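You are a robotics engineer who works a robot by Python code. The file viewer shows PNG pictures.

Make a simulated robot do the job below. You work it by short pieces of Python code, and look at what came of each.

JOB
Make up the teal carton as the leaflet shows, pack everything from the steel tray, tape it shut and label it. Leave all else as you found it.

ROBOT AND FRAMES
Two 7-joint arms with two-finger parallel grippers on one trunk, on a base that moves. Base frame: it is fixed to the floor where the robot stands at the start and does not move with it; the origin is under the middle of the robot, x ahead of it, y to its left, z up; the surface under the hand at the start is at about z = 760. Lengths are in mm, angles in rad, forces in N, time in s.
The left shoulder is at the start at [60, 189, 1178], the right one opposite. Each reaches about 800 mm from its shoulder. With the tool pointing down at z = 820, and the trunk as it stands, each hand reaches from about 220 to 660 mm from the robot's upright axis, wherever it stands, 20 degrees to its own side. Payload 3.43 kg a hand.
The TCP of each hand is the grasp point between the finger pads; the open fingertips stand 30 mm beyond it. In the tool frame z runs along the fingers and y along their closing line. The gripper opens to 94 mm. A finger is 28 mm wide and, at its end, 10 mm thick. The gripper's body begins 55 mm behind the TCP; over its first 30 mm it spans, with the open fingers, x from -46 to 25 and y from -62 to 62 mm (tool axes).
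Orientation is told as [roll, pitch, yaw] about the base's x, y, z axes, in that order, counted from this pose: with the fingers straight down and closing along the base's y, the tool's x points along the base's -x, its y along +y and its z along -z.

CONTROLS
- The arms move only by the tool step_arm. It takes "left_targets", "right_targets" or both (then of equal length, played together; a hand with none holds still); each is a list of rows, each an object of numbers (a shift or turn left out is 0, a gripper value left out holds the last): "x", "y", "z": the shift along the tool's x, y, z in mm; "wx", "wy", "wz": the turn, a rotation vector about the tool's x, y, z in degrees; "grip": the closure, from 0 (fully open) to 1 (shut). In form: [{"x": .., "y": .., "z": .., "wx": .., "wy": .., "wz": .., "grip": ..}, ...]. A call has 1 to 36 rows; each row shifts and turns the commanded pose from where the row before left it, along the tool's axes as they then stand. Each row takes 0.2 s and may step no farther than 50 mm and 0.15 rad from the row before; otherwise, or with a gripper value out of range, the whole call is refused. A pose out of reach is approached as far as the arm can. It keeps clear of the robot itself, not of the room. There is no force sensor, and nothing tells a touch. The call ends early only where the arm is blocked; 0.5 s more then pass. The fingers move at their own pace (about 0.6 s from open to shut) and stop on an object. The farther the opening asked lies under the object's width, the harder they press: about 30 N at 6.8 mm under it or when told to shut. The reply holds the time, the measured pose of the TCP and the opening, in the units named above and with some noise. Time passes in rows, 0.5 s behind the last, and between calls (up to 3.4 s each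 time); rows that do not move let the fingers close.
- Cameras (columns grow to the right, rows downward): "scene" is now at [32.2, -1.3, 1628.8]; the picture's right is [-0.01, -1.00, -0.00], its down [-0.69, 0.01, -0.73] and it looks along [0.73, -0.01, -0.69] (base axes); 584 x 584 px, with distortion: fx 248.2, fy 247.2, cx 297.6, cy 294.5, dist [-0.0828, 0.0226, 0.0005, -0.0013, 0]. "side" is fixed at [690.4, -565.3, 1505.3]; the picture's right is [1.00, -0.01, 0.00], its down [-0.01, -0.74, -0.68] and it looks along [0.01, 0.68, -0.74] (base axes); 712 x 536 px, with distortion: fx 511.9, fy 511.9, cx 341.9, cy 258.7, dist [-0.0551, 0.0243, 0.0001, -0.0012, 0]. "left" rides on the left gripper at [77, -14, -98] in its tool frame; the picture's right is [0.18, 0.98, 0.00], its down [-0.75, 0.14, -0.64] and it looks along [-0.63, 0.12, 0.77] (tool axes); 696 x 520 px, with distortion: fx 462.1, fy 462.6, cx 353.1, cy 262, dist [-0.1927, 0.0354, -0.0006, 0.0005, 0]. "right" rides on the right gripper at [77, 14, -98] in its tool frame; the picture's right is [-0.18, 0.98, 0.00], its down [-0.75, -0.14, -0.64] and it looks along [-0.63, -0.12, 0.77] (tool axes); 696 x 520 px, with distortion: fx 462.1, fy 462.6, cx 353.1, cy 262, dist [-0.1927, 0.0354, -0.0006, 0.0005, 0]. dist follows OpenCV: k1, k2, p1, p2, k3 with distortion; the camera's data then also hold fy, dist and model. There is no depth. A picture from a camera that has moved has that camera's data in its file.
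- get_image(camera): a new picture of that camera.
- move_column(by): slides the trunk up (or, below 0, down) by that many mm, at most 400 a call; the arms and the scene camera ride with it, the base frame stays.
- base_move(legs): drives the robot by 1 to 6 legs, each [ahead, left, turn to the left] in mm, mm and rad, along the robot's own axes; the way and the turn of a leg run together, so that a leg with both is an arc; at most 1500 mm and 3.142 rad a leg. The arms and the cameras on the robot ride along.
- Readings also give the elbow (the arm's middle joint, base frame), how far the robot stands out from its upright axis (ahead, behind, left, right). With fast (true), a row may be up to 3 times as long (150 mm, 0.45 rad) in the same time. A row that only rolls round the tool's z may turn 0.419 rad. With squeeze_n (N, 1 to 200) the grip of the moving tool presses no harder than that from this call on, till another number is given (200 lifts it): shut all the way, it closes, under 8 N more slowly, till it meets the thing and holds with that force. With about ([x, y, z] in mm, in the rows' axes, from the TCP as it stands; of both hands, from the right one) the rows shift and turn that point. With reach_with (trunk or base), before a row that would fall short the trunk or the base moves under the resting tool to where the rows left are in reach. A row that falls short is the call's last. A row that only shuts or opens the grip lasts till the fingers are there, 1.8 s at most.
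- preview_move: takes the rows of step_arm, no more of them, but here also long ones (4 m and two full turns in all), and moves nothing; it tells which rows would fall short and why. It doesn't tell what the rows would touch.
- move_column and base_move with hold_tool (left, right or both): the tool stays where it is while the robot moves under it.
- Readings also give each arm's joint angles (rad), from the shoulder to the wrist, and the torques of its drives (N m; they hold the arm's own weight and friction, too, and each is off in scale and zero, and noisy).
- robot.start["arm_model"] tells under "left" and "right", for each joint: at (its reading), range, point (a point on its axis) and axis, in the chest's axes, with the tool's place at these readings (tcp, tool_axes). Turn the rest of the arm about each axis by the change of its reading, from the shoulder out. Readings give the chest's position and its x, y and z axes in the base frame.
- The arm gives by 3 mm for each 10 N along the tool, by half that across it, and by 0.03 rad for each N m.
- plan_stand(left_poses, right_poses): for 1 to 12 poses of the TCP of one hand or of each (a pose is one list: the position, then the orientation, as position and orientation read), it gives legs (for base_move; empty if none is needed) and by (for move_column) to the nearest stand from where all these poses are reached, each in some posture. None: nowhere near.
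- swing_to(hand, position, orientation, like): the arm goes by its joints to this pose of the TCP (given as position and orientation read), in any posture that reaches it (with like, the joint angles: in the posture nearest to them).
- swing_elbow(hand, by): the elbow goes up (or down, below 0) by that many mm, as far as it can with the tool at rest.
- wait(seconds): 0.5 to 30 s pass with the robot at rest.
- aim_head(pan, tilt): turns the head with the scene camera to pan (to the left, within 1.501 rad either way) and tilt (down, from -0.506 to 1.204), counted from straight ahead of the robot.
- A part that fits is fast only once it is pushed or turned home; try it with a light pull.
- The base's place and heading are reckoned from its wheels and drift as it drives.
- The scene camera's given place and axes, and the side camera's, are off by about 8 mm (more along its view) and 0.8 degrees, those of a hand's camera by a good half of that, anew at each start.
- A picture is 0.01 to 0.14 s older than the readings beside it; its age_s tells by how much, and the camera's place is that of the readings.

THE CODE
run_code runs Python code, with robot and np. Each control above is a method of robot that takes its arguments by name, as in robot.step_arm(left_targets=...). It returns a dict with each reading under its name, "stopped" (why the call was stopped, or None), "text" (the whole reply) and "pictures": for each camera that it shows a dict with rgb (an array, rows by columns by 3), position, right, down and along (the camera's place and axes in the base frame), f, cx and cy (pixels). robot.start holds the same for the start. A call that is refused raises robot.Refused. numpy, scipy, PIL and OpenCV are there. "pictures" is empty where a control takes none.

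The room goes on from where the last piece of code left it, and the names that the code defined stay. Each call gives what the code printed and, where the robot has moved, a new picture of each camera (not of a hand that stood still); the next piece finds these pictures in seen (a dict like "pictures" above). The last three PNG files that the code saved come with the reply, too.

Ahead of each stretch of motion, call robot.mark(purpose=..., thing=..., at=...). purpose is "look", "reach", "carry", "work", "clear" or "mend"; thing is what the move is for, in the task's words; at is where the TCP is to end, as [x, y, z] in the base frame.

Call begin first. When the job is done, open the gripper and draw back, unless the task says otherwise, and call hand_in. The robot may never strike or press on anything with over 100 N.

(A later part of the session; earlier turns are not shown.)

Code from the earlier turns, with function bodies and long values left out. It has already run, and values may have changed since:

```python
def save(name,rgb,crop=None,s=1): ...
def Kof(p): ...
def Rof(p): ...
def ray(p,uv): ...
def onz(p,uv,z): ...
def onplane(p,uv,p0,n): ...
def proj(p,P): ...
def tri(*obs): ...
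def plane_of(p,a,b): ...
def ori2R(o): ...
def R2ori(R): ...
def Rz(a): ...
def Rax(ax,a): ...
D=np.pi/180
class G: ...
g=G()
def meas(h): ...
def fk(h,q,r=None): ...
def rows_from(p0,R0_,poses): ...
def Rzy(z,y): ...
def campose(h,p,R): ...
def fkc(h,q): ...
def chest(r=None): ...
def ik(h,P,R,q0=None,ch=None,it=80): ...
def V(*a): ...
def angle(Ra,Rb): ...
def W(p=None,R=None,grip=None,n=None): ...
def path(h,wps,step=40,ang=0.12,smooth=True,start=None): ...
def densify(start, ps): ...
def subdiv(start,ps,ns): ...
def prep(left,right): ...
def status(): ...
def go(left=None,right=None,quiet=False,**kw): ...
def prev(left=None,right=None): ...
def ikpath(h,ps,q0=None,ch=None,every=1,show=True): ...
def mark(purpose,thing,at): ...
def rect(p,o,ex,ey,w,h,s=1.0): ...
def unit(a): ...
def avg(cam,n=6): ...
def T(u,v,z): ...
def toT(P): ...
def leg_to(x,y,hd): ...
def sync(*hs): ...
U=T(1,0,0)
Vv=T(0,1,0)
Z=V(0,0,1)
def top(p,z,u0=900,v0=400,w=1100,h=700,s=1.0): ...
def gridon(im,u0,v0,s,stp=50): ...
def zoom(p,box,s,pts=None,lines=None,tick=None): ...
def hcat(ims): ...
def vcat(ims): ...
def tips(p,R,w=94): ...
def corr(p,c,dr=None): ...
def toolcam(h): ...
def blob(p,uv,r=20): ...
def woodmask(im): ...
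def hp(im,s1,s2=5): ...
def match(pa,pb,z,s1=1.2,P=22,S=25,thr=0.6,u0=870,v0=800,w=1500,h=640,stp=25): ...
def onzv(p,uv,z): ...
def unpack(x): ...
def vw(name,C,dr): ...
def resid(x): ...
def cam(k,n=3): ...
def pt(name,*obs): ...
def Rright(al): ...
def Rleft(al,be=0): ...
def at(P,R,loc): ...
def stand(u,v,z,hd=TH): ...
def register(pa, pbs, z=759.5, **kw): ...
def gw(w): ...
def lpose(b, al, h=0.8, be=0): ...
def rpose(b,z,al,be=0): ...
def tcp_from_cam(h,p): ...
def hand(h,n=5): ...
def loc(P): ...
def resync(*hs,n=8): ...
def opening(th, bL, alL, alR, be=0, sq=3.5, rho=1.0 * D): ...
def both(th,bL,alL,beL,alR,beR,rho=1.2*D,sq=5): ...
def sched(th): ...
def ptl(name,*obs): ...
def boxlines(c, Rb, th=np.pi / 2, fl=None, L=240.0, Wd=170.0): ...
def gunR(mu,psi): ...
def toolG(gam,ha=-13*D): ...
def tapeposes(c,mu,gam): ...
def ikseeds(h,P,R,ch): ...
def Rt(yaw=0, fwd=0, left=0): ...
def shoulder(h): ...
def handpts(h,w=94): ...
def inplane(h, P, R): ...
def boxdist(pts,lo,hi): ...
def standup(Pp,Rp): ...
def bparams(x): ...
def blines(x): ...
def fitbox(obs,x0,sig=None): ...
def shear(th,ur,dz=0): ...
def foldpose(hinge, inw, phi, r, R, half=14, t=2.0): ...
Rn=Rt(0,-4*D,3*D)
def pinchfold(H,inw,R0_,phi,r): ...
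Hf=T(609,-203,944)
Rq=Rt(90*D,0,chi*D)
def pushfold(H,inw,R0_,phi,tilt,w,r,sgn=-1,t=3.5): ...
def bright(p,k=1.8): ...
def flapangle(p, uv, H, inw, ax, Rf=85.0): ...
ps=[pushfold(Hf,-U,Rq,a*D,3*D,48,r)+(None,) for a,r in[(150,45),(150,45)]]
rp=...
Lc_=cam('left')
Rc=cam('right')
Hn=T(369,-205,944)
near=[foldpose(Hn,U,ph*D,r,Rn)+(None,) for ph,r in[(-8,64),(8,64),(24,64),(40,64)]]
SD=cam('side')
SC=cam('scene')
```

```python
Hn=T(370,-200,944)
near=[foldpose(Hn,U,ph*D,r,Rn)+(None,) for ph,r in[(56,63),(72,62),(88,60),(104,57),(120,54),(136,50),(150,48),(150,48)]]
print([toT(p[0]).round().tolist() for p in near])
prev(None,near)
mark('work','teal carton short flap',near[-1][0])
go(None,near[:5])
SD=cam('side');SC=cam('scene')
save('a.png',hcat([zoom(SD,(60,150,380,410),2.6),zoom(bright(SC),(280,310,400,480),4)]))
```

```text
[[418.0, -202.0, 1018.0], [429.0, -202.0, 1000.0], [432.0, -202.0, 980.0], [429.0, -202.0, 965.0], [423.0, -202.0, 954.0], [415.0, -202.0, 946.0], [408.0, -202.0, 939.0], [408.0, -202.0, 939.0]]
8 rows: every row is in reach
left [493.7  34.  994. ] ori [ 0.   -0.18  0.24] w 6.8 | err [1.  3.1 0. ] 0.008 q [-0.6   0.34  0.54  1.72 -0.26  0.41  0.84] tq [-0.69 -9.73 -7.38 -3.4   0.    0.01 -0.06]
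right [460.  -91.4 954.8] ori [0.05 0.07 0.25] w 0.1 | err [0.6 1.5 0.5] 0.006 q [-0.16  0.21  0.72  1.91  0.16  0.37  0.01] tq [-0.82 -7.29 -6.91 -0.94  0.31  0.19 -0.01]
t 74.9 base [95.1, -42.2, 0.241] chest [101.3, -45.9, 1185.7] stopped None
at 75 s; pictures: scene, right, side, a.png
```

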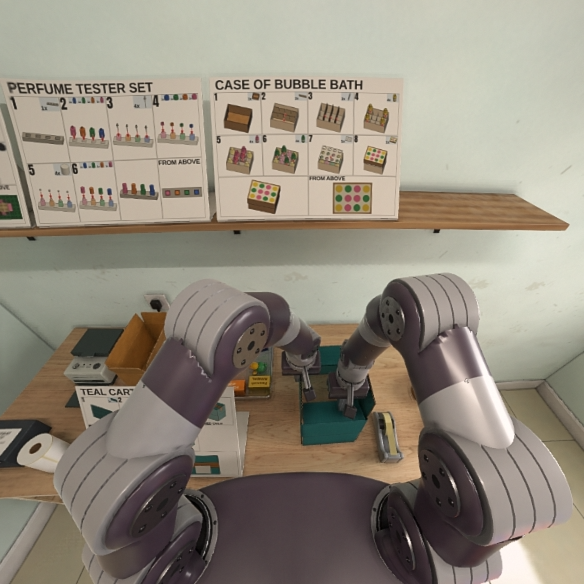

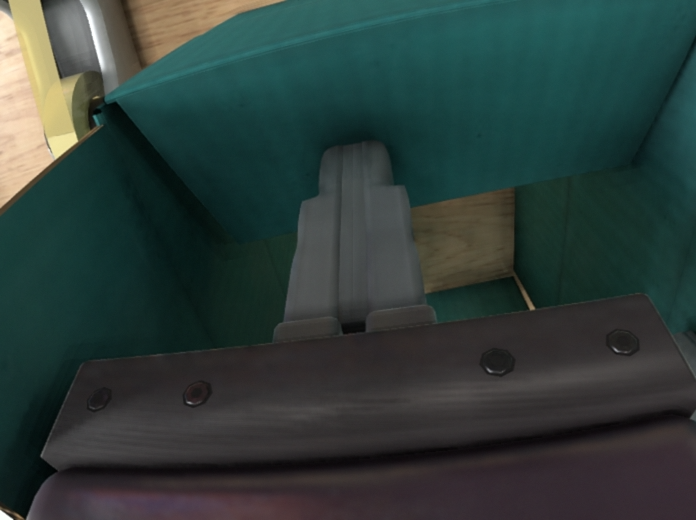

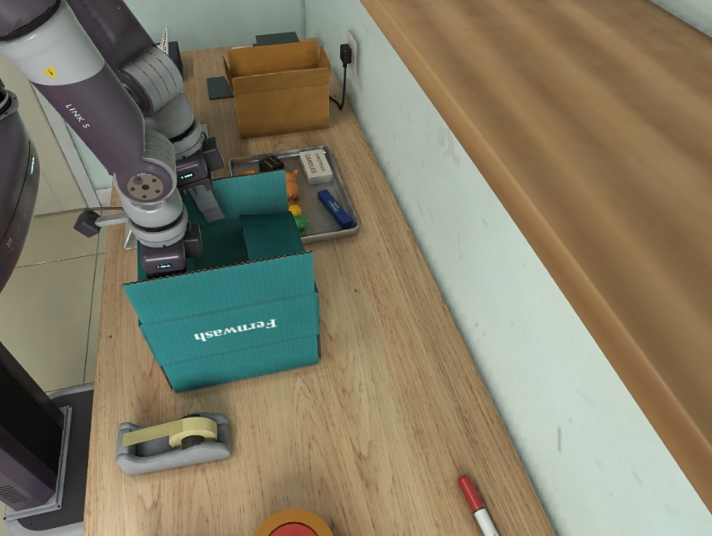

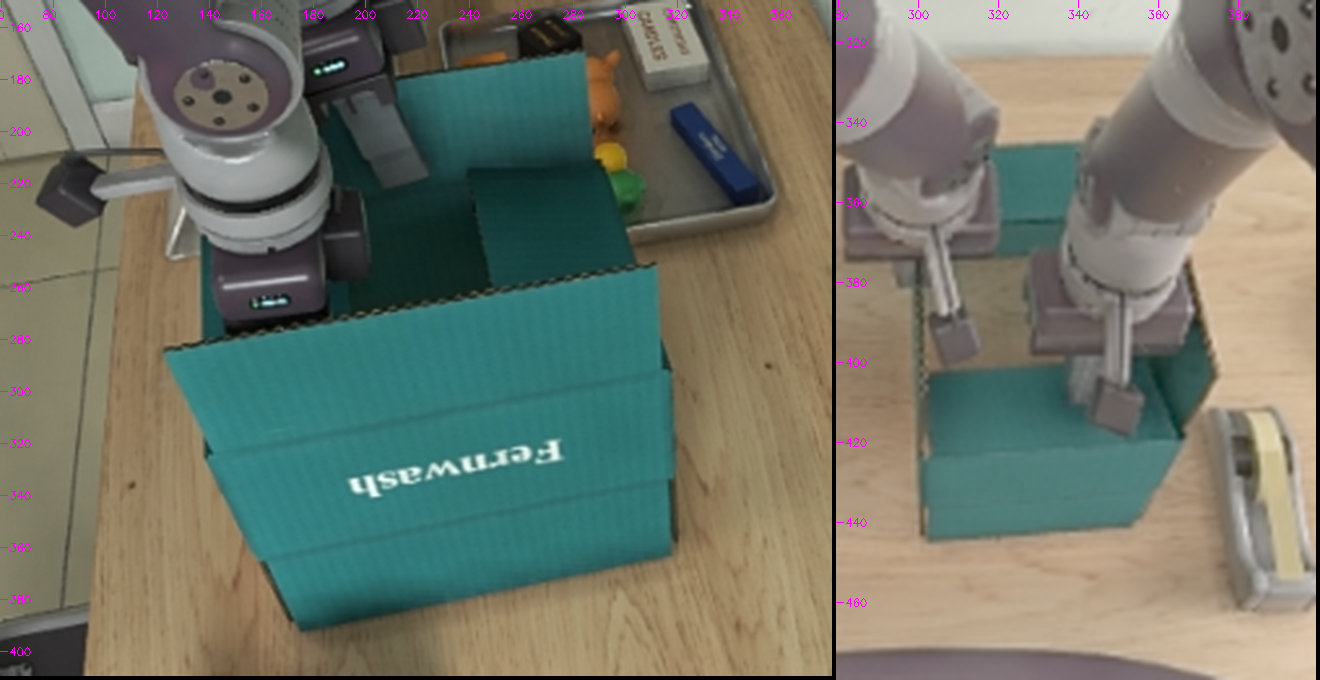

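```python
mark('work','teal carton short flap',near[-1][0])
go(None,near[5:],quiet=True)
RrL=Rt(0,10*D,22*D)
Hr=T(548,-262,947)
st0=foldpose(Hr,Vv,-18*D,62,RrL)
rp=path('right',[W(T(420,-203,985),n=2),W(T(430,-215,1070),n=3),W(T(500,-295,1080),RrL,n=4),W(st0[0],n=3)])
prev(None,rp)
mark('reach','teal carton long flap',rp[-1][0])
go(None,rp)
SD=cam('side');SC=cam('scene');Lc_=cam('left')
save('a.png',hcat([zoom(SD,(60,150,380,410),2.6),zoom(bright(SC),(280,310,400,480),4)]))
```

```text
12 rows: every row is in reach
left [495.1  31.6 994.1] ori [ 0.   -0.18  0.24] w 6.8 | err [2.4 0.7 0.1] 0.008 q [-0.6   0.34  0.54  1.72 -0.26  0.41  0.83] tq [-0.53 -9.18 -7.51 -3.1   0.02  0.31 -0.01]
right [ 597.9 -165.  1029.3] ori [ 0.39 -0.15  0.18] w 0.1 | err [-2.4 -2.  -0.3] 0.009 q [ 0.33  0.29  0.59  1.62  0.66  0.72 -0.82] tq [ -0.22 -10.51 -10.1   -3.66   0.32   0.17   0.  ]
t 79.2 base [95.1, -42.2, 0.241] chest [99.7, -44.8, 1185.9] stopped None
at 79 s; pictures: scene, right, side, a.png
```

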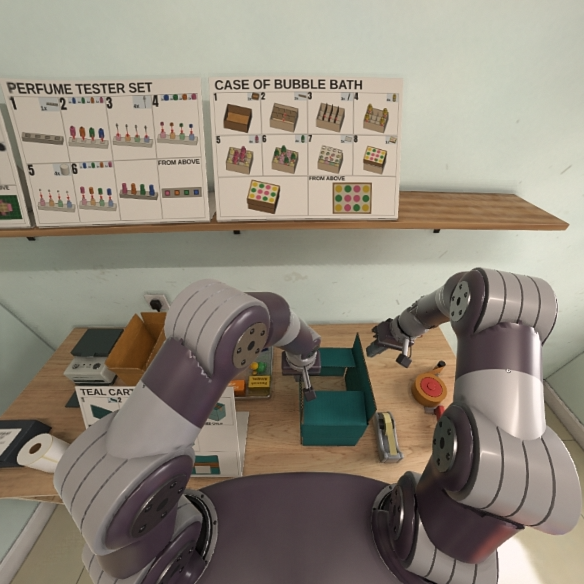

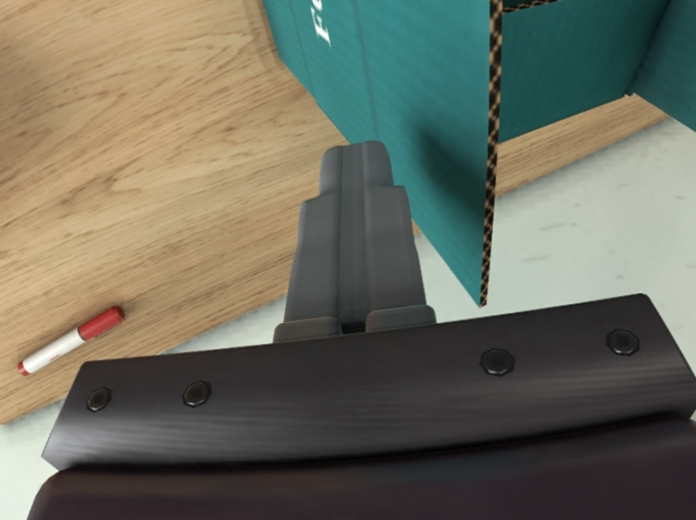

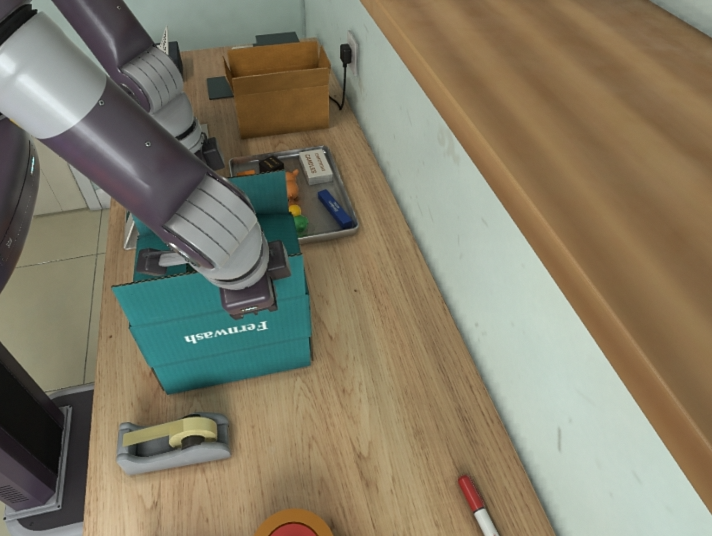

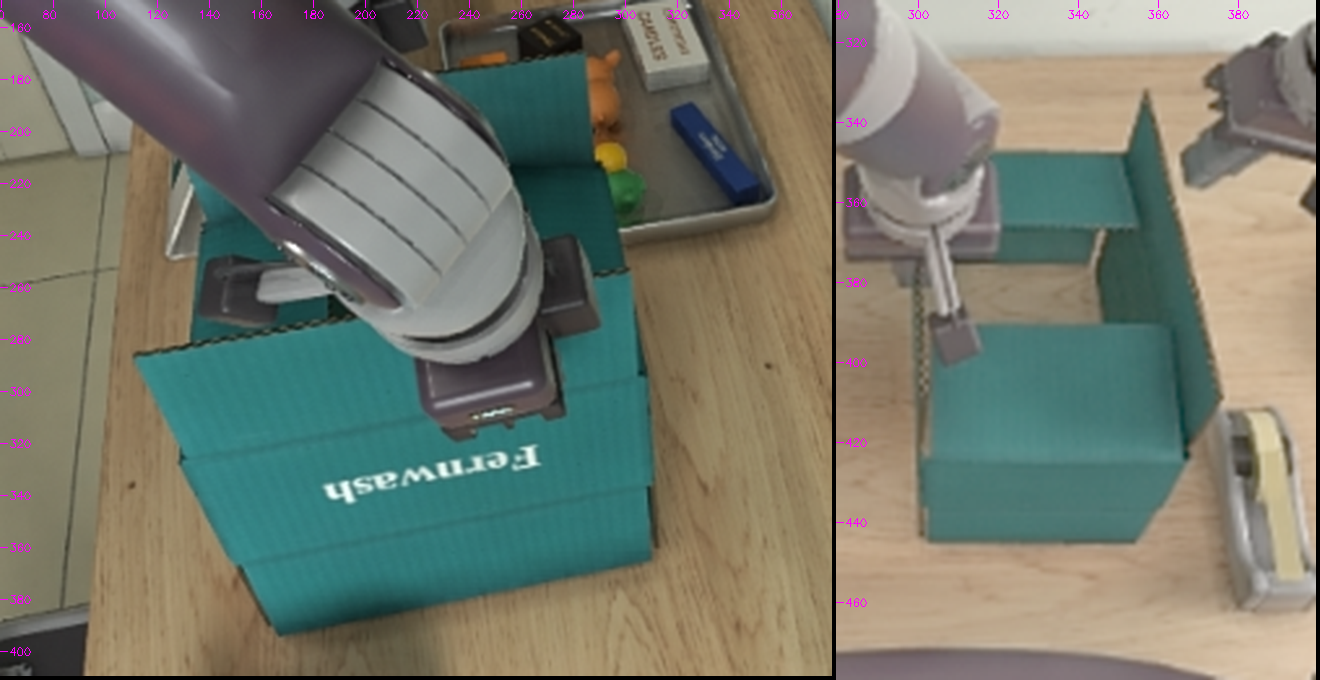

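```python
resync('right')
rf=[foldpose(Hr,Vv,ph*D,r,RrL,t=2.5)+(None,) for ph,r in[(-4,62),(10,62),(24,62),(38,61),(52,60),(66,58),(80,56),(90,55)]]
mark('work','teal carton long flap',rf[-1][0])
go(None,rf[:4])
SD=cam('side');SC=cam('scene');Lc_=cam('left')
save('a.png',hcat([zoom(SD,(60,150,380,410),2.6),zoom(bright(SC),(280,310,400,480),4),zoom(bright(Lc_),(0,0,350,400),1.4)]))
```

```text
left [489.4  40.8 993.1] ori [ 0.04 -0.18  0.24] w 9.5 | err [-3.3  9.9 -0.9] 0.044 q [-0.6   0.32  0.54  1.72 -0.32  0.45  0.88] tq [ -9.68 -13.04 -14.12 -11.4    1.96  -5.79   0.1 ]
right [ 592.  -111.5 1033.5] ori [ 0.37 -0.18  0.17] w 0.1 | err [ 6.5 -7.3  5.1] 0.03 q [ 0.18  0.22  0.6   1.67  0.69  0.63 -0.7 ] tq [-13.55  -4.24  -1.75   3.79   2.38   5.48   0.23]
t 80.4 base [95.1, -42.2, 0.241] chest [101.0, -46.2, 1178.0] stopped None
at 80 s; pictures: scene, right, left, side, a.png
```

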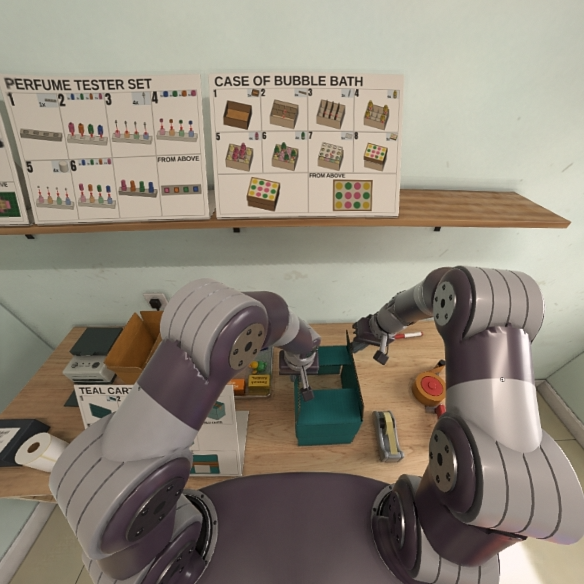

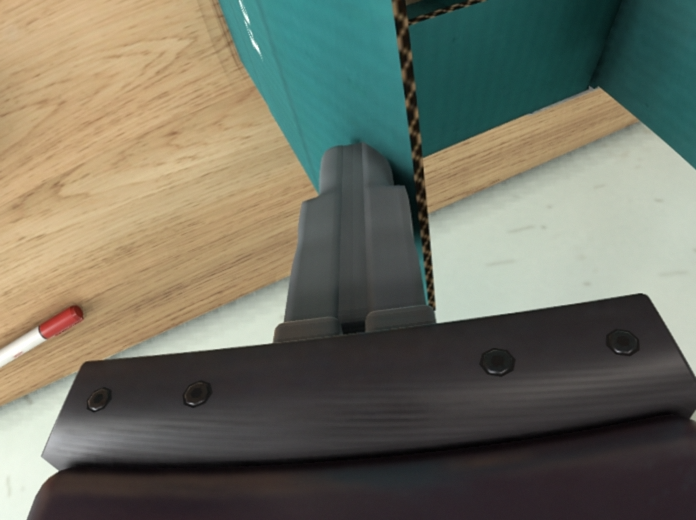

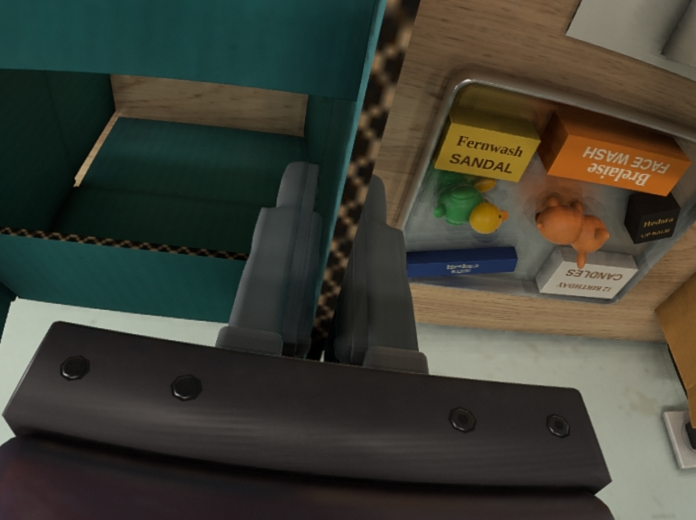

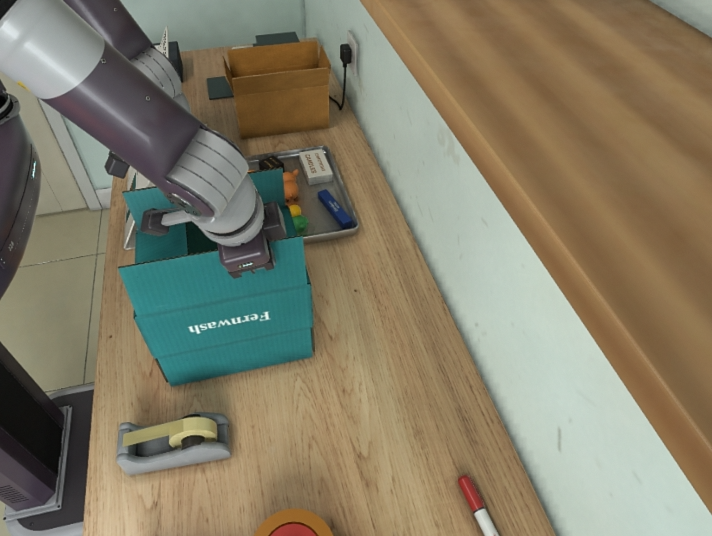

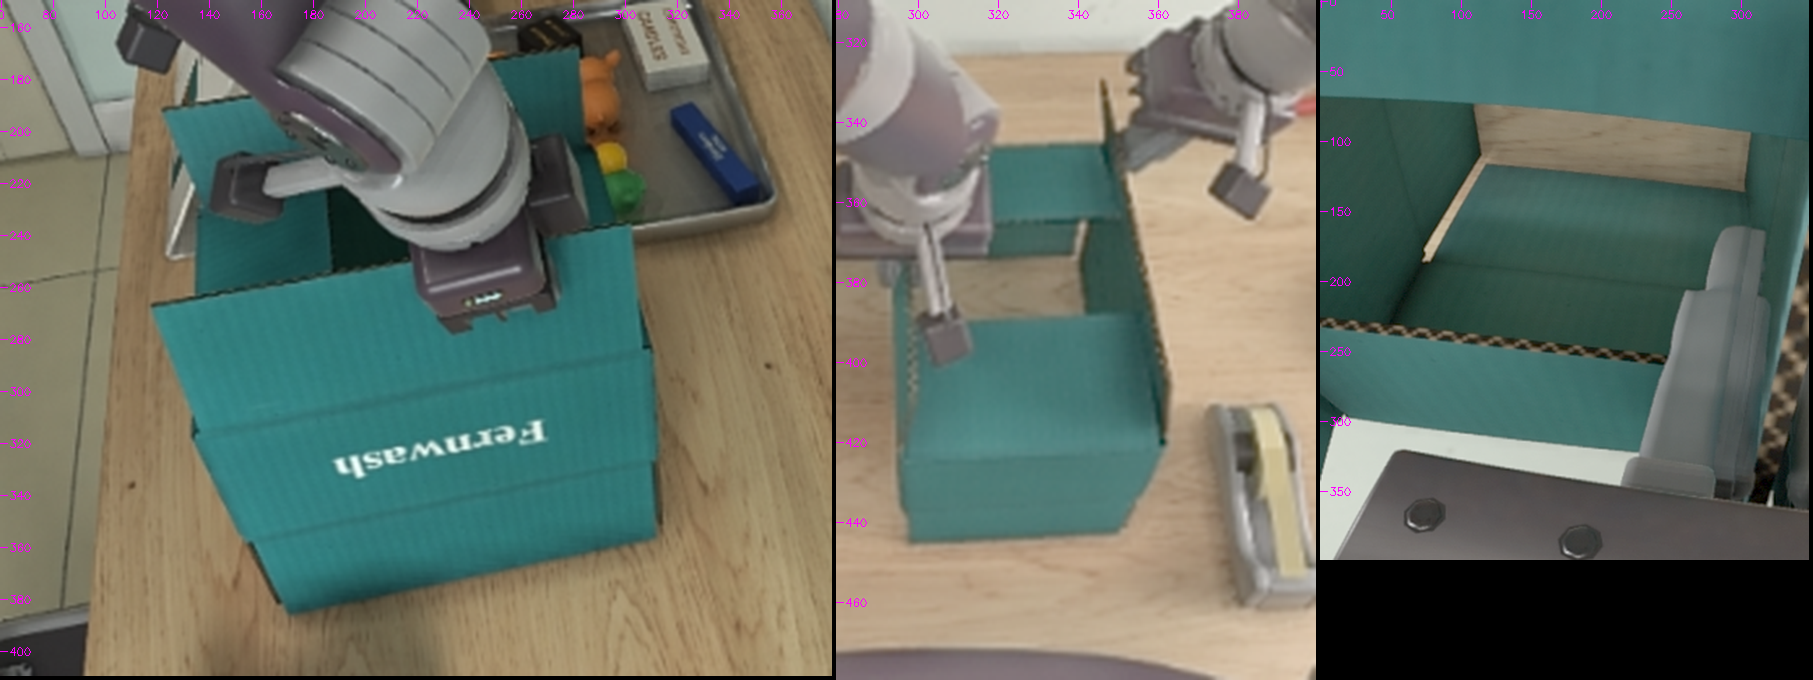

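```python
rp=[rf[2],rf[1],rf[0],st0+(None,)]
Rf_=Rt(0,6*D,2*D)
rp+=path('right',[W(T(545,-290,1078),n=2),W(T(548,-205,1080),Rf_,n=4),W(T(545,-203,1010),n=2)],start=st0)
prev(None,rp)
mark('mend','teal carton short flap',rp[-1][0])
go(None,rp)
SD=cam('side');SC=cam('scene');Lc_=cam('left')
save('a.png',hcat([zoom(SD,(60,150,380,410),2.6),zoom(bright(SC),(280,310,400,480),4),zoom(bright(Lc_),(0,0,350,400),1.4)]))
```

```text
12 rows: every row is in reach
left [495.2  31.8 994.9] ori [ 0.   -0.18  0.24] w 6.9 | err [2.5 0.9 0.9] 0.007 q [-0.6   0.33  0.53  1.72 -0.25  0.43  0.82] tq [ -0.43 -10.19  -7.64  -3.1   -0.09   0.1    0.02]
right [ 580.1  -64.7 1006.4] ori [ 0.04 -0.11  0.24] w 0.1 | err [ 2.1  0.  -3.6] 0.005 q [-0.13  0.32  0.53  1.66  0.04  0.53  0.1 ] tq [  0.24 -10.39  -9.96  -3.91   0.13  -0.27  -0.05]
t 83.8 base [95.1, -42.2, 0.241] chest [100.8, -45.1, 1178.5] stopped None
at 84 s; pictures: scene, right, left, side, a.png
```

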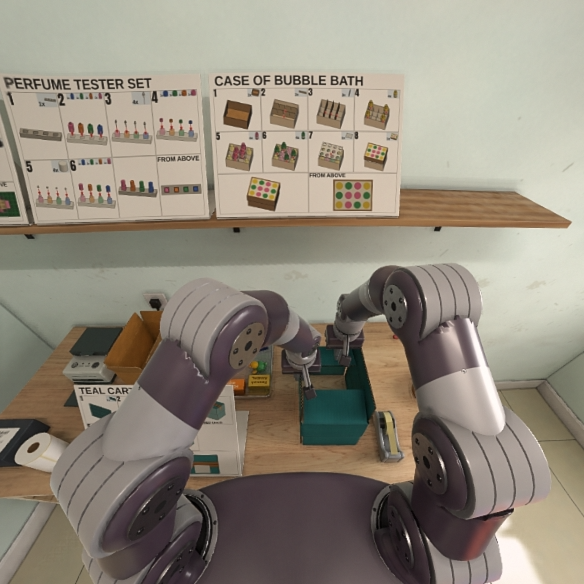

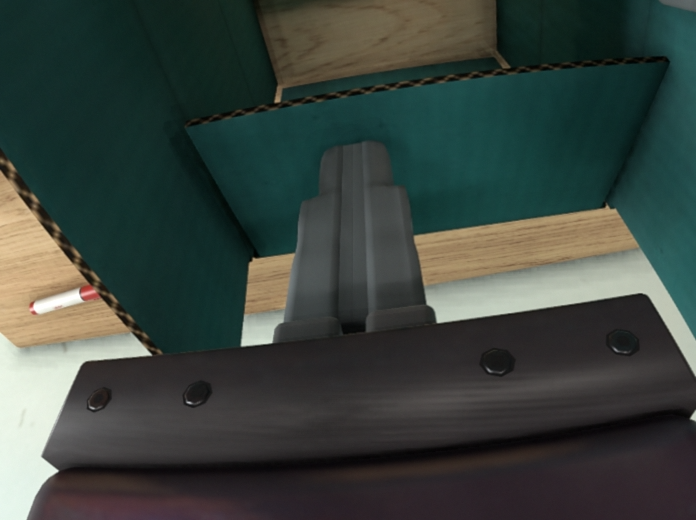

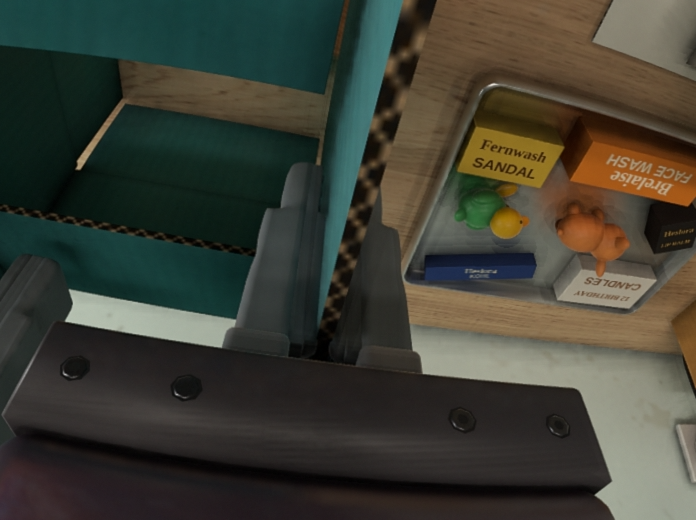

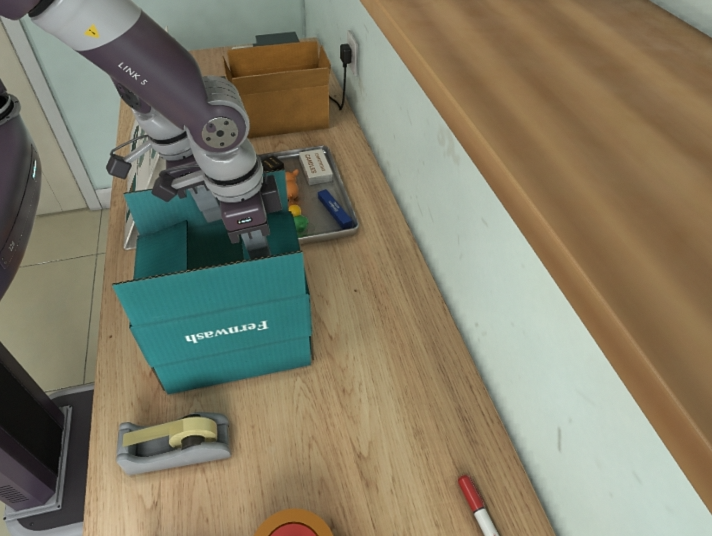

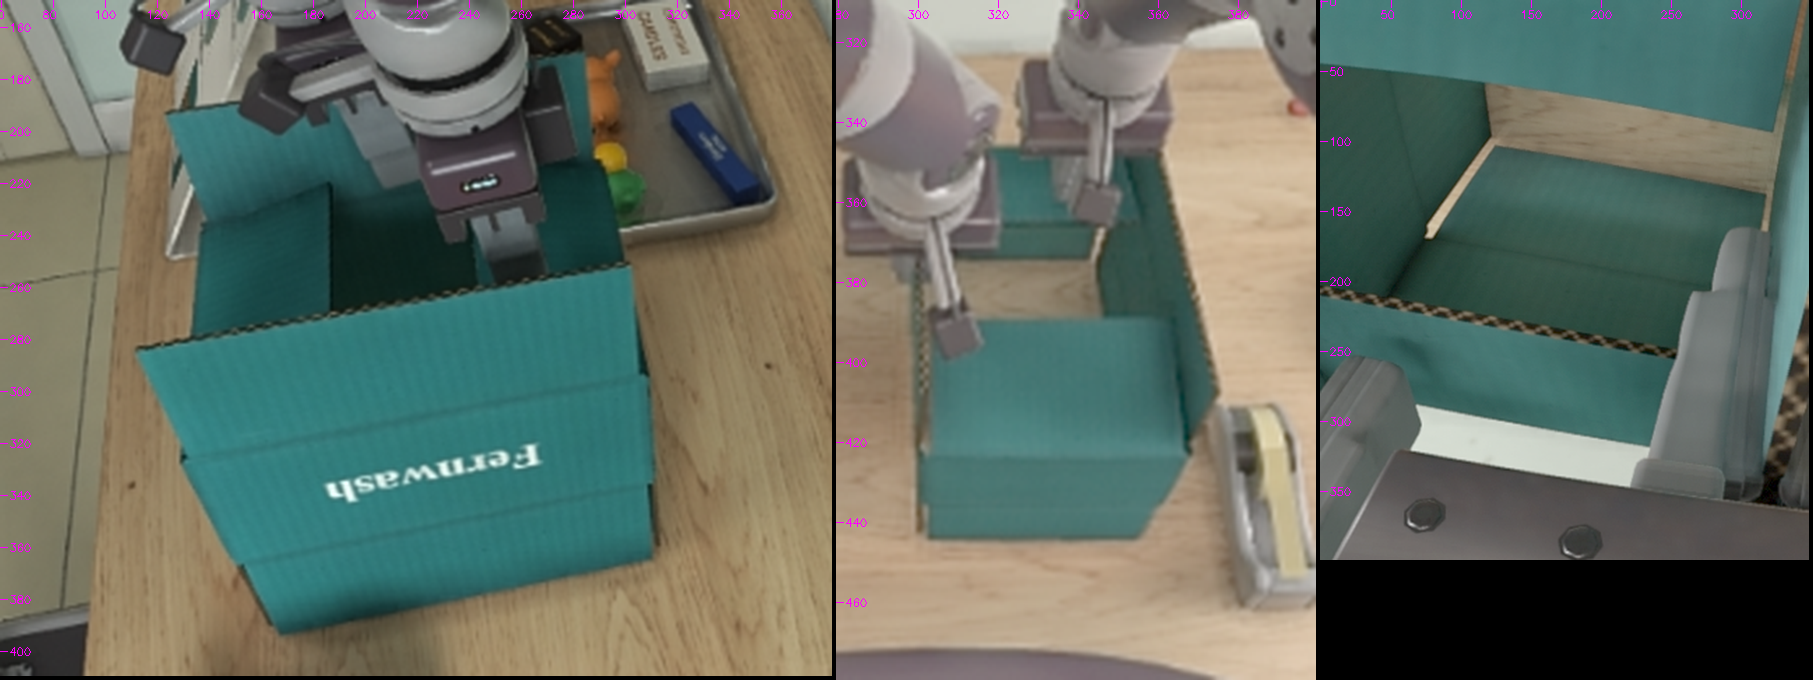

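```python
resync('right')
Hf=T(607,-201,944)
ff=[foldpose(Hf,-U,ph*D,r,Rf_)+(None,) for ph,r in[(90,58),(112,56),(132,54),(147,52),(158,52)]]
print([toT(p[0]).round().tolist() for p in ff])
mark('mend','teal carton short flap',ff[-1][0])
go(None,ff)
Lc_=cam('left');Rc=cam('right')
save('a.png',hcat([zoom(bright(Lc_),(0,0,350,400),1.8),zoom(bright(Rc),(0,0,696,400),1.4)]))
```

```text
[[546.0, -202.0, 978.0], [550.0, -202.0, 959.0], [557.0, -202.0, 945.0], [565.0, -202.0, 937.0], [571.0, -202.0, 931.0]]
left [495.4  31.9 994.9] ori [ 0.   -0.18  0.25] w 6.9 | err [2.7 1.  0.9] 0.008 q [-0.6   0.33  0.53  1.72 -0.25  0.43  0.83] tq [-0.71 -9.92 -7.45 -2.86 -0.06  0.09 -0.14]
right [604.5 -59.1 931.2] ori [ 0.04 -0.1   0.24] w 0.1 | err [ 1.6 -1.6  0.2] 0.004 q [-0.11  0.55  0.57  1.5   0.06  0.42  0.06] tq [ -0.55 -12.72 -10.16  -3.91   0.15  -0.78   0.01]
t 85.2 base [95.1, -42.2, 0.241] chest [100.8, -45.0, 1178.5] stopped None
at 85 s; pictures: scene, right, side, a.png
```

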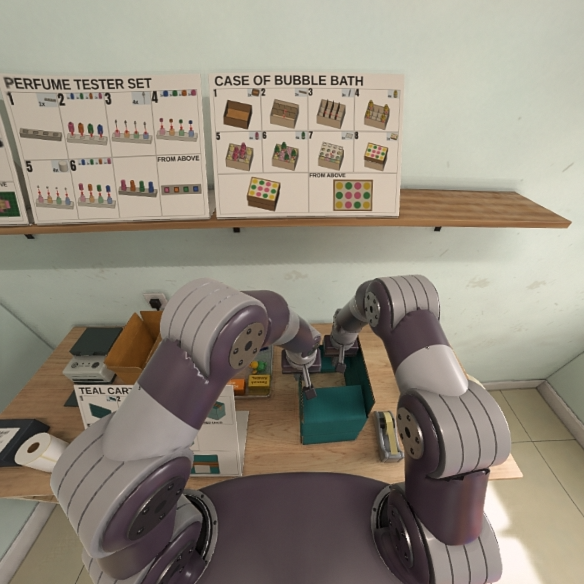

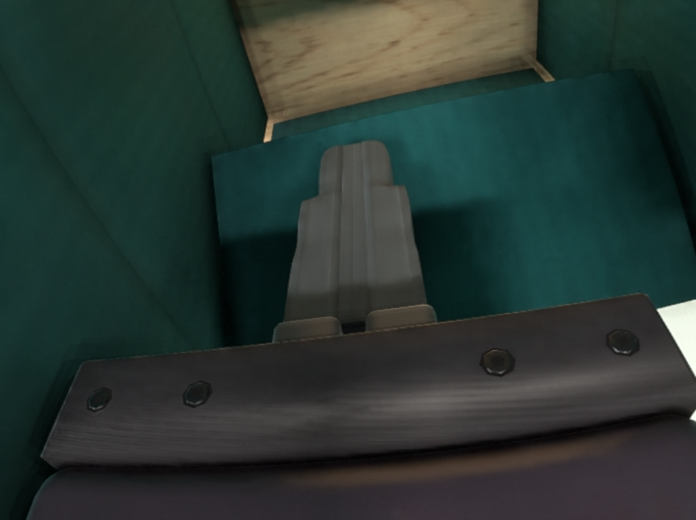

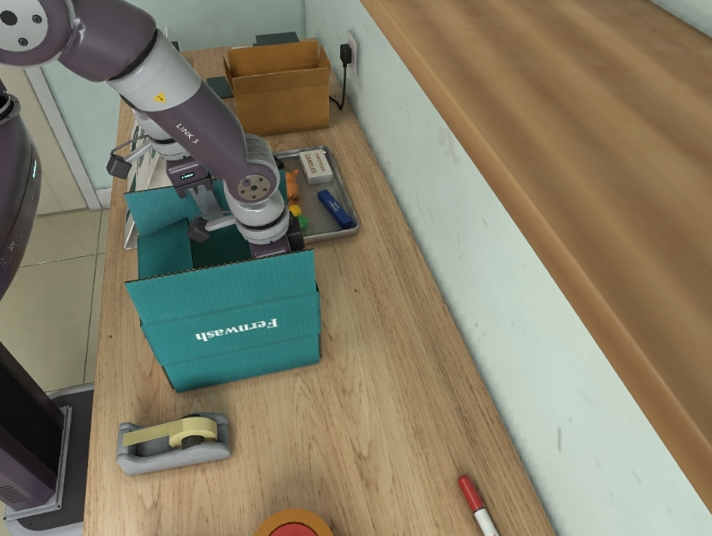

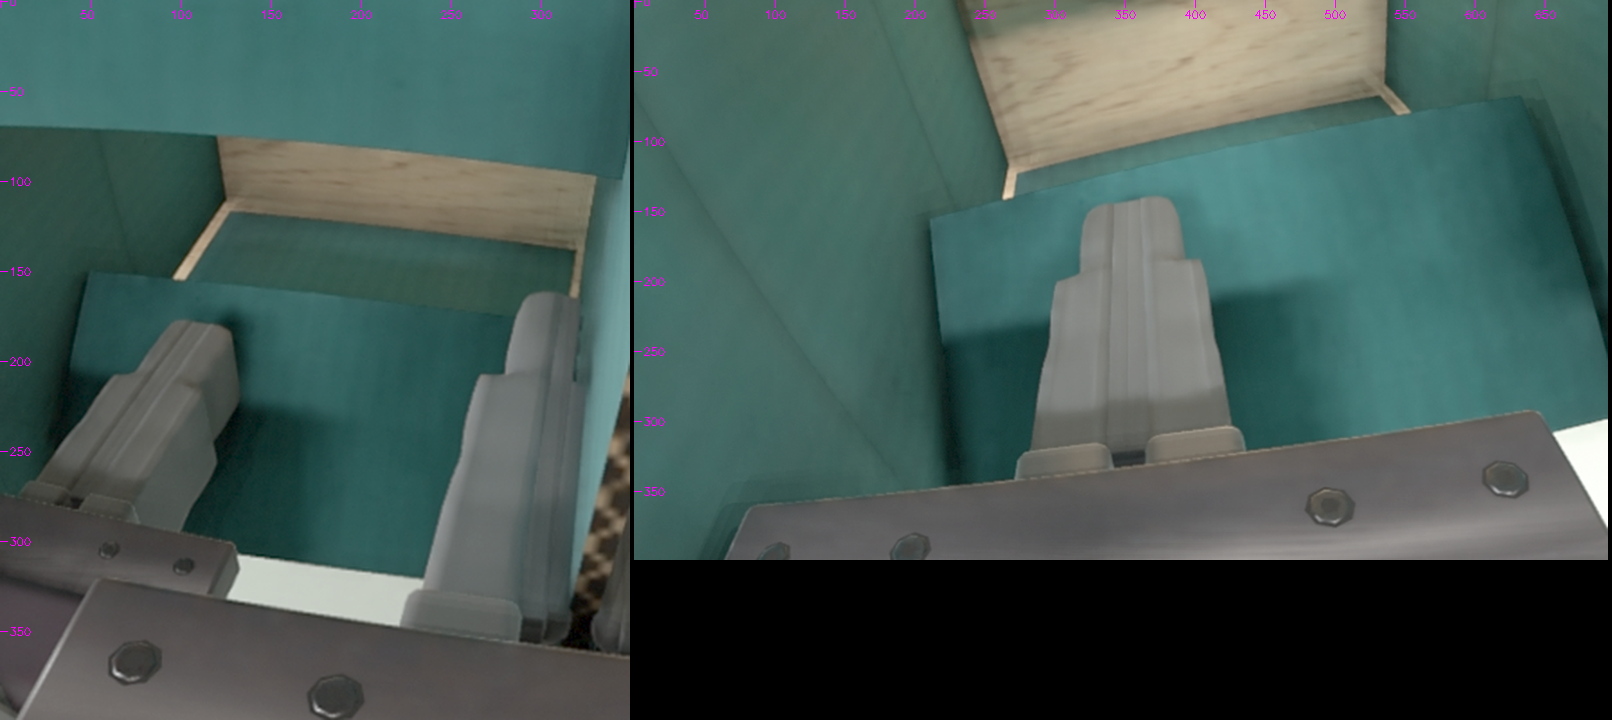

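```python
SD=cam('side')
e=pt('flap free corner',(Lc_,(51,150)),(Rc,(213,156)))
print('wall foot',toT(onz(Lc_,(128,116),762)),toT(onz(Rc,(275,122),762)),toT(onz(Rc,(535,68),762)))
print('hinge',toT(onz(Lc_,(200,317),946)),toT(onz(Lc_,(140,309),946)))
```

```text
flap free corner [ 575.8 -261.1  864.6] [0.7, 0.7]
wall foot [ 616.68 -255.06  762.  ] [ 620.09 -254.96  762.  ] [613.56 -90.5  762.  ]
hinge [ 607.24 -143.77  946.  ] [ 609.03 -178.02  946.  ]
at 85 s; pictures: none, as the robot has not moved
```

```python
p,R=g.cmd['right']
mark('mend','teal carton short flap',p+12*U)
go(None,[(p+7*U-2*Z,R,None),(p+13*U-3*Z,R,None)])
Lc_=cam('left');Rc=cam('right')
save('a.png',hcat([zoom(bright(Lc_),(0,0,350,400),1.8),zoom(bright(Rc),(0,0,696,400),1.4)]))
```

```text
left [495.6  31.9 994.9] ori [ 0.   -0.18  0.25] w 6.9 | err [2.9 1.  0.9] 0.009 q [-0.6   0.33  0.53  1.72 -0.25  0.43  0.83] tq [-0.92 -9.41 -7.32 -2.5  -0.14  0.36 -0.15]
right [615.8 -55.7 929.3] ori [ 0.04 -0.1   0.24] w 0.1 | err [ 0.3 -1.3  1.3] 0.006 q [-0.11  0.59  0.55  1.45  0.06  0.45  0.06] tq [  0.1  -12.85 -11.38  -4.91   0.09  -1.14  -0.05]
t 86.0 base [95.1, -42.2, 0.241] chest [100.9, -45.0, 1178.5] stopped None
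at 86 s; pictures: scene, right, side, a.png
```

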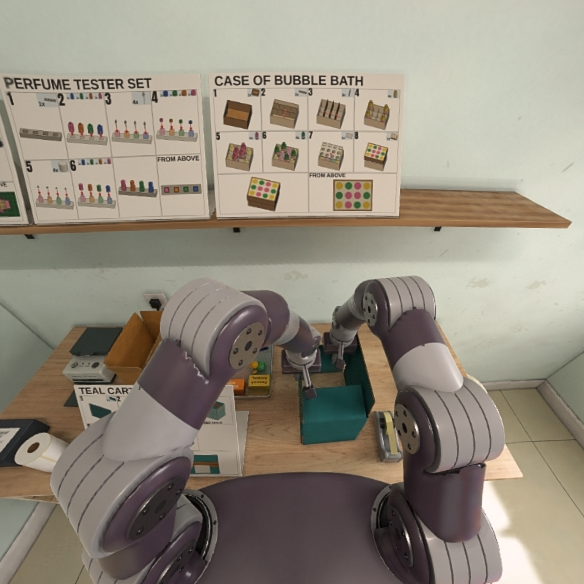

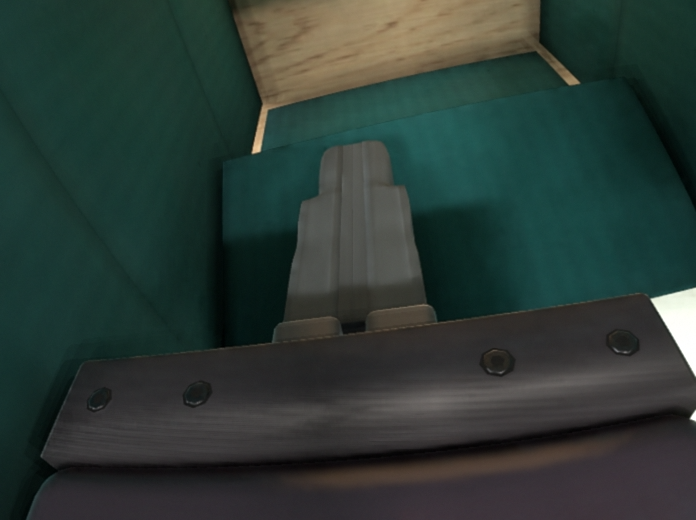

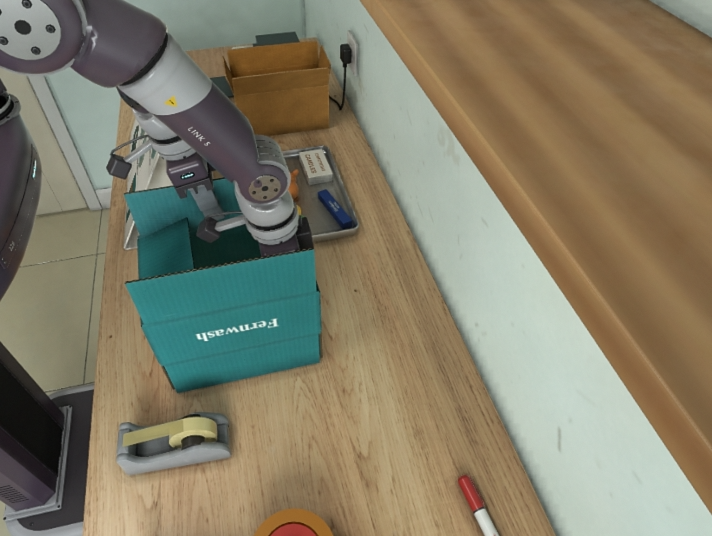

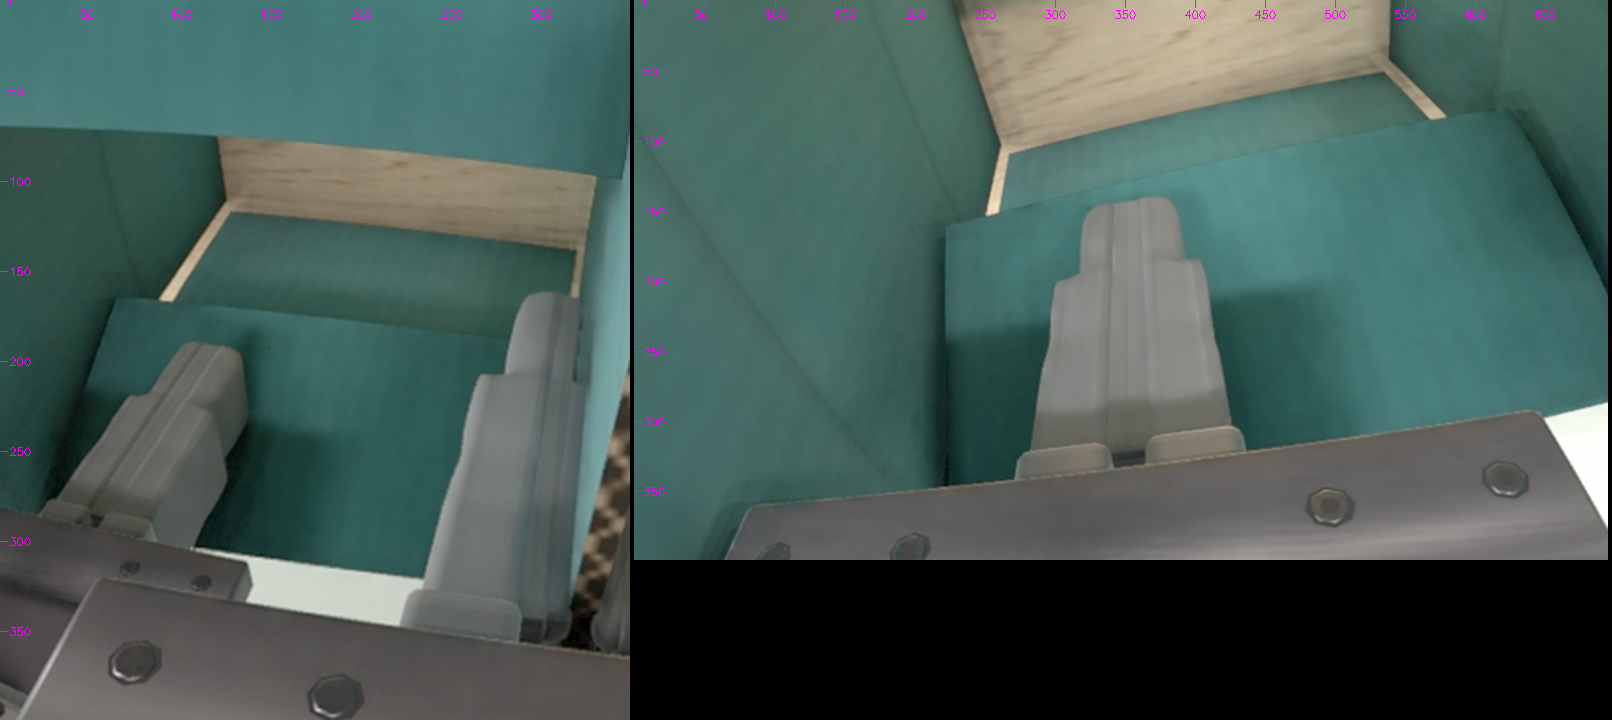

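```python
pt('flap free corner',(Lc_,(65,164)),(Rc,(223,160)))
p,R=g.cmd['right']
rp=[(p+3*U,R,None)]+path('right',[W(T(562,-202,945),n=1),W(T(548,-203,985),n=2),W(T(510,-203,1020),n=2),W(T(440,-203,1012),Rn,n=3)],start=(p,R))
mark('mend','teal carton short flap',rp[-1][0])
go(None,rp)
Lc_=cam('left');Rc=cam('right');SD=cam('side')
save('a.png',hcat([zoom(bright(Lc_),(0,0,350,400),1.8),zoom(SD,(100,150,340,330),4)]))
```

```text
flap free corner [ 591.2 -257.5  859.4] [0.5, 0.5]
left [495.1  31.7 994.9] ori [-0.   -0.18  0.25] w 6.9 | err [2.4 0.8 0.9] 0.006 q [-0.6   0.33  0.53  1.72 -0.25  0.43  0.82] tq [ -0.13 -10.56  -7.49  -3.15  -0.15  -0.07  -0.07]
right [ 476.   -90.2 1012.7] ori [0.05 0.07 0.25] w 0.1 | err [-0.1  0.   0.7] 0.005 q [-0.14  0.11  0.59  1.93  0.11  0.58  0.04] tq [-0.18 -7.87 -8.97 -3.27  0.05 -0.04  0.02]
t 88.2 base [95.1, -42.2, 0.241] chest [101.7, -45.1, 1178.3] stopped None
at 88 s; pictures: scene, right, side, a.png
```

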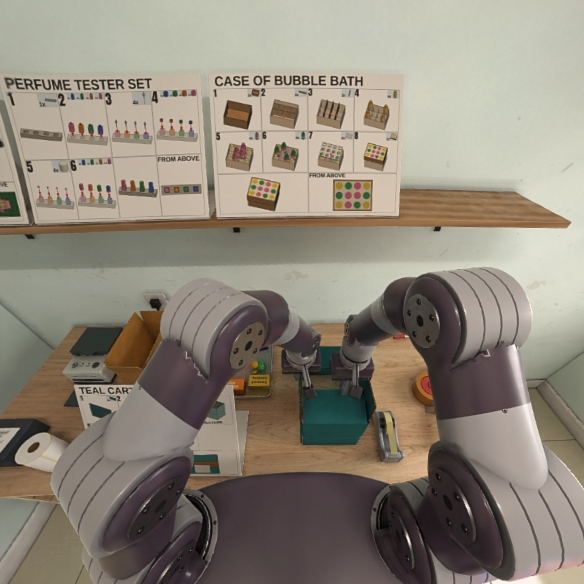

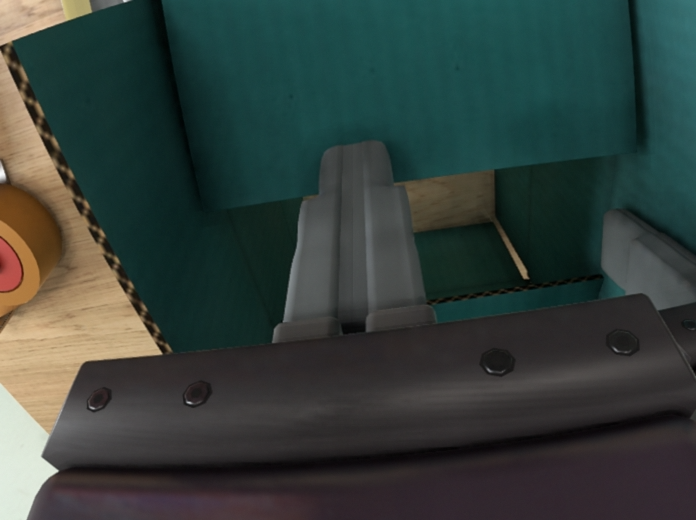

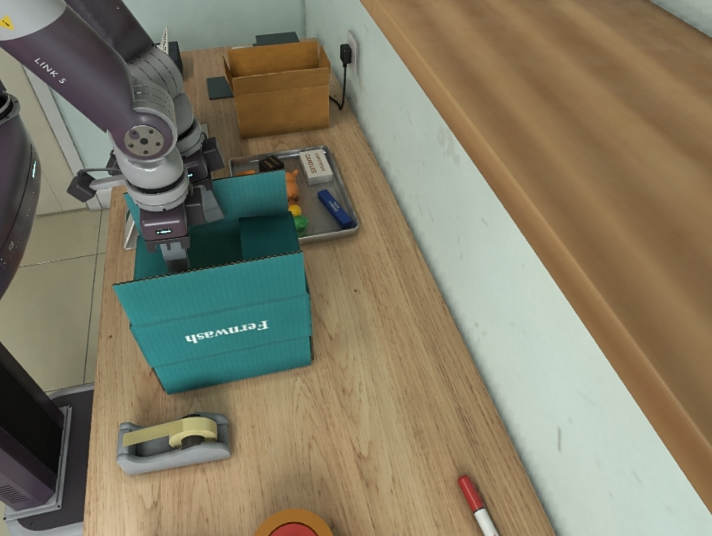

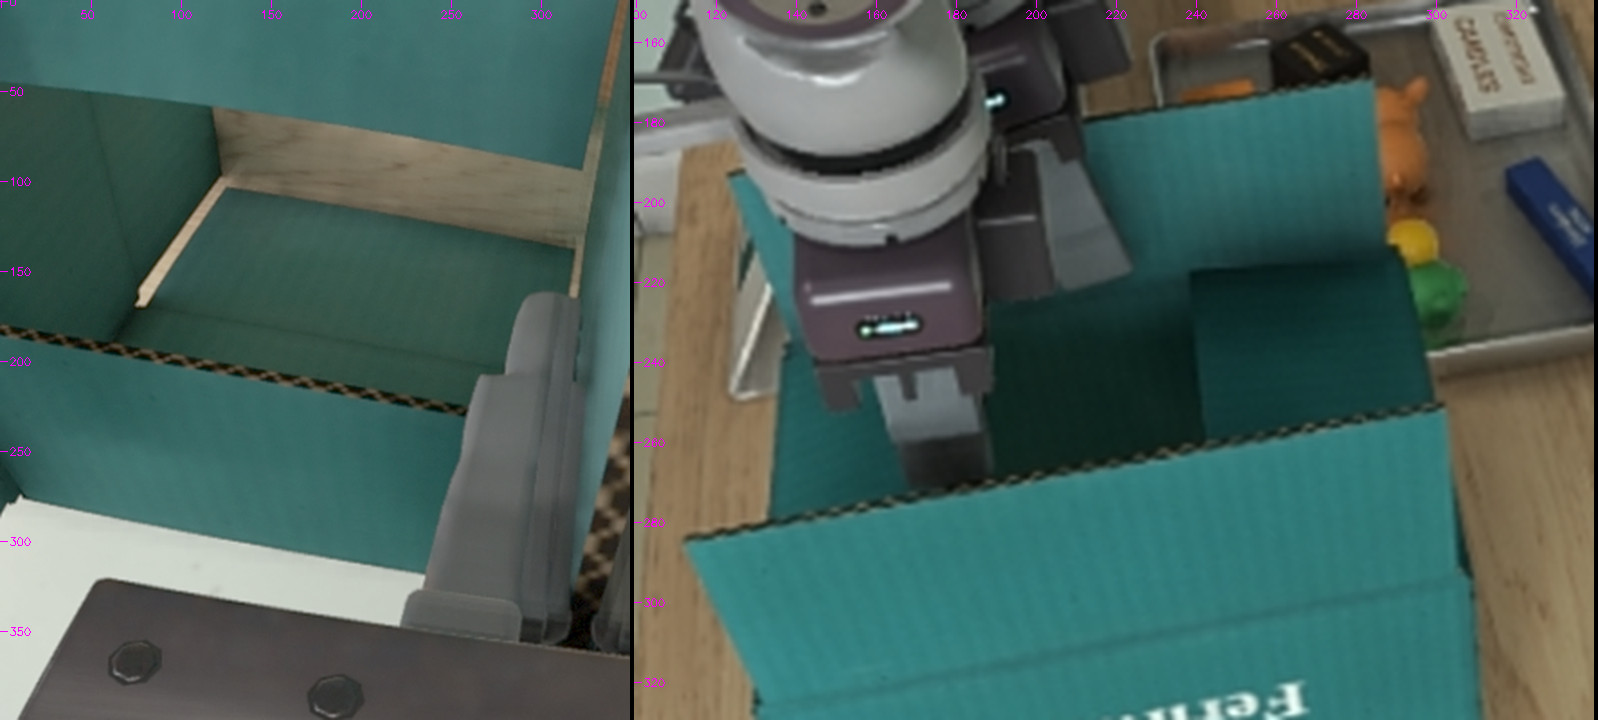

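```python
print('far flap',flapangle(Lc_,(150,209),T(608,-203,944),-U,Vv),'near',flapangle(Rc,(500,167),T(366,-150,945.5),U,Vv))
Hn=T(364,-201,944)
Rn2=Rt(0,-2*D,2*D)
near=[foldpose(Hn,U,ph*D,r,Rn2,t=3)+(None,) for ph,r in[(88,60),(110,57),(130,54),(148,52),(164,52),(177,52)]]
print([toT(p[0]).round().tolist() for p in near])
mark('mend','teal carton short flap',near[-1][0])
go(None,near)
Lc_=cam('left');Rc=cam('right');SD=cam('side');SC=cam('scene')
save('a.png',hcat([zoom(bright(Rc),(0,0,696,400),1.4),zoom(bright(SC),(280,330,400,470),4)]))
```

```text
far flap [86.] near [50. 75.]
[[425.0, -202.0, 980.0], [421.0, -202.0, 962.0], [414.0, -202.0, 948.0], [405.0, -202.0, 938.0], [395.0, -202.0, 929.0], [385.0, -202.0, 923.0]]
left [493.8  31.2 993.8] ori [ 0.   -0.18  0.24] w 6.9 | err [ 1.1  0.3 -0.2] 0.01 q [-0.6   0.33  0.53  1.72 -0.25  0.42  0.81] tq [  0.59 -10.2   -7.96  -3.82  -0.22  -0.22   0.25]
right [ 422.7 -102.4  925.5] ori [0.04 0.03 0.25] w 0.1 | err [0.5 0.3 2.6] 0.008 q [-0.2   0.15  0.84  2.    0.23  0.17 -0.04] tq [ 0.   -6.83 -6.11  0.25  0.16  0.71 -0.11]
t 89.7 base [95.1, -42.2, 0.241] chest [101.8, -45.0, 1178.3] stopped None
at 90 s; pictures: scene, right, side, a.png
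```

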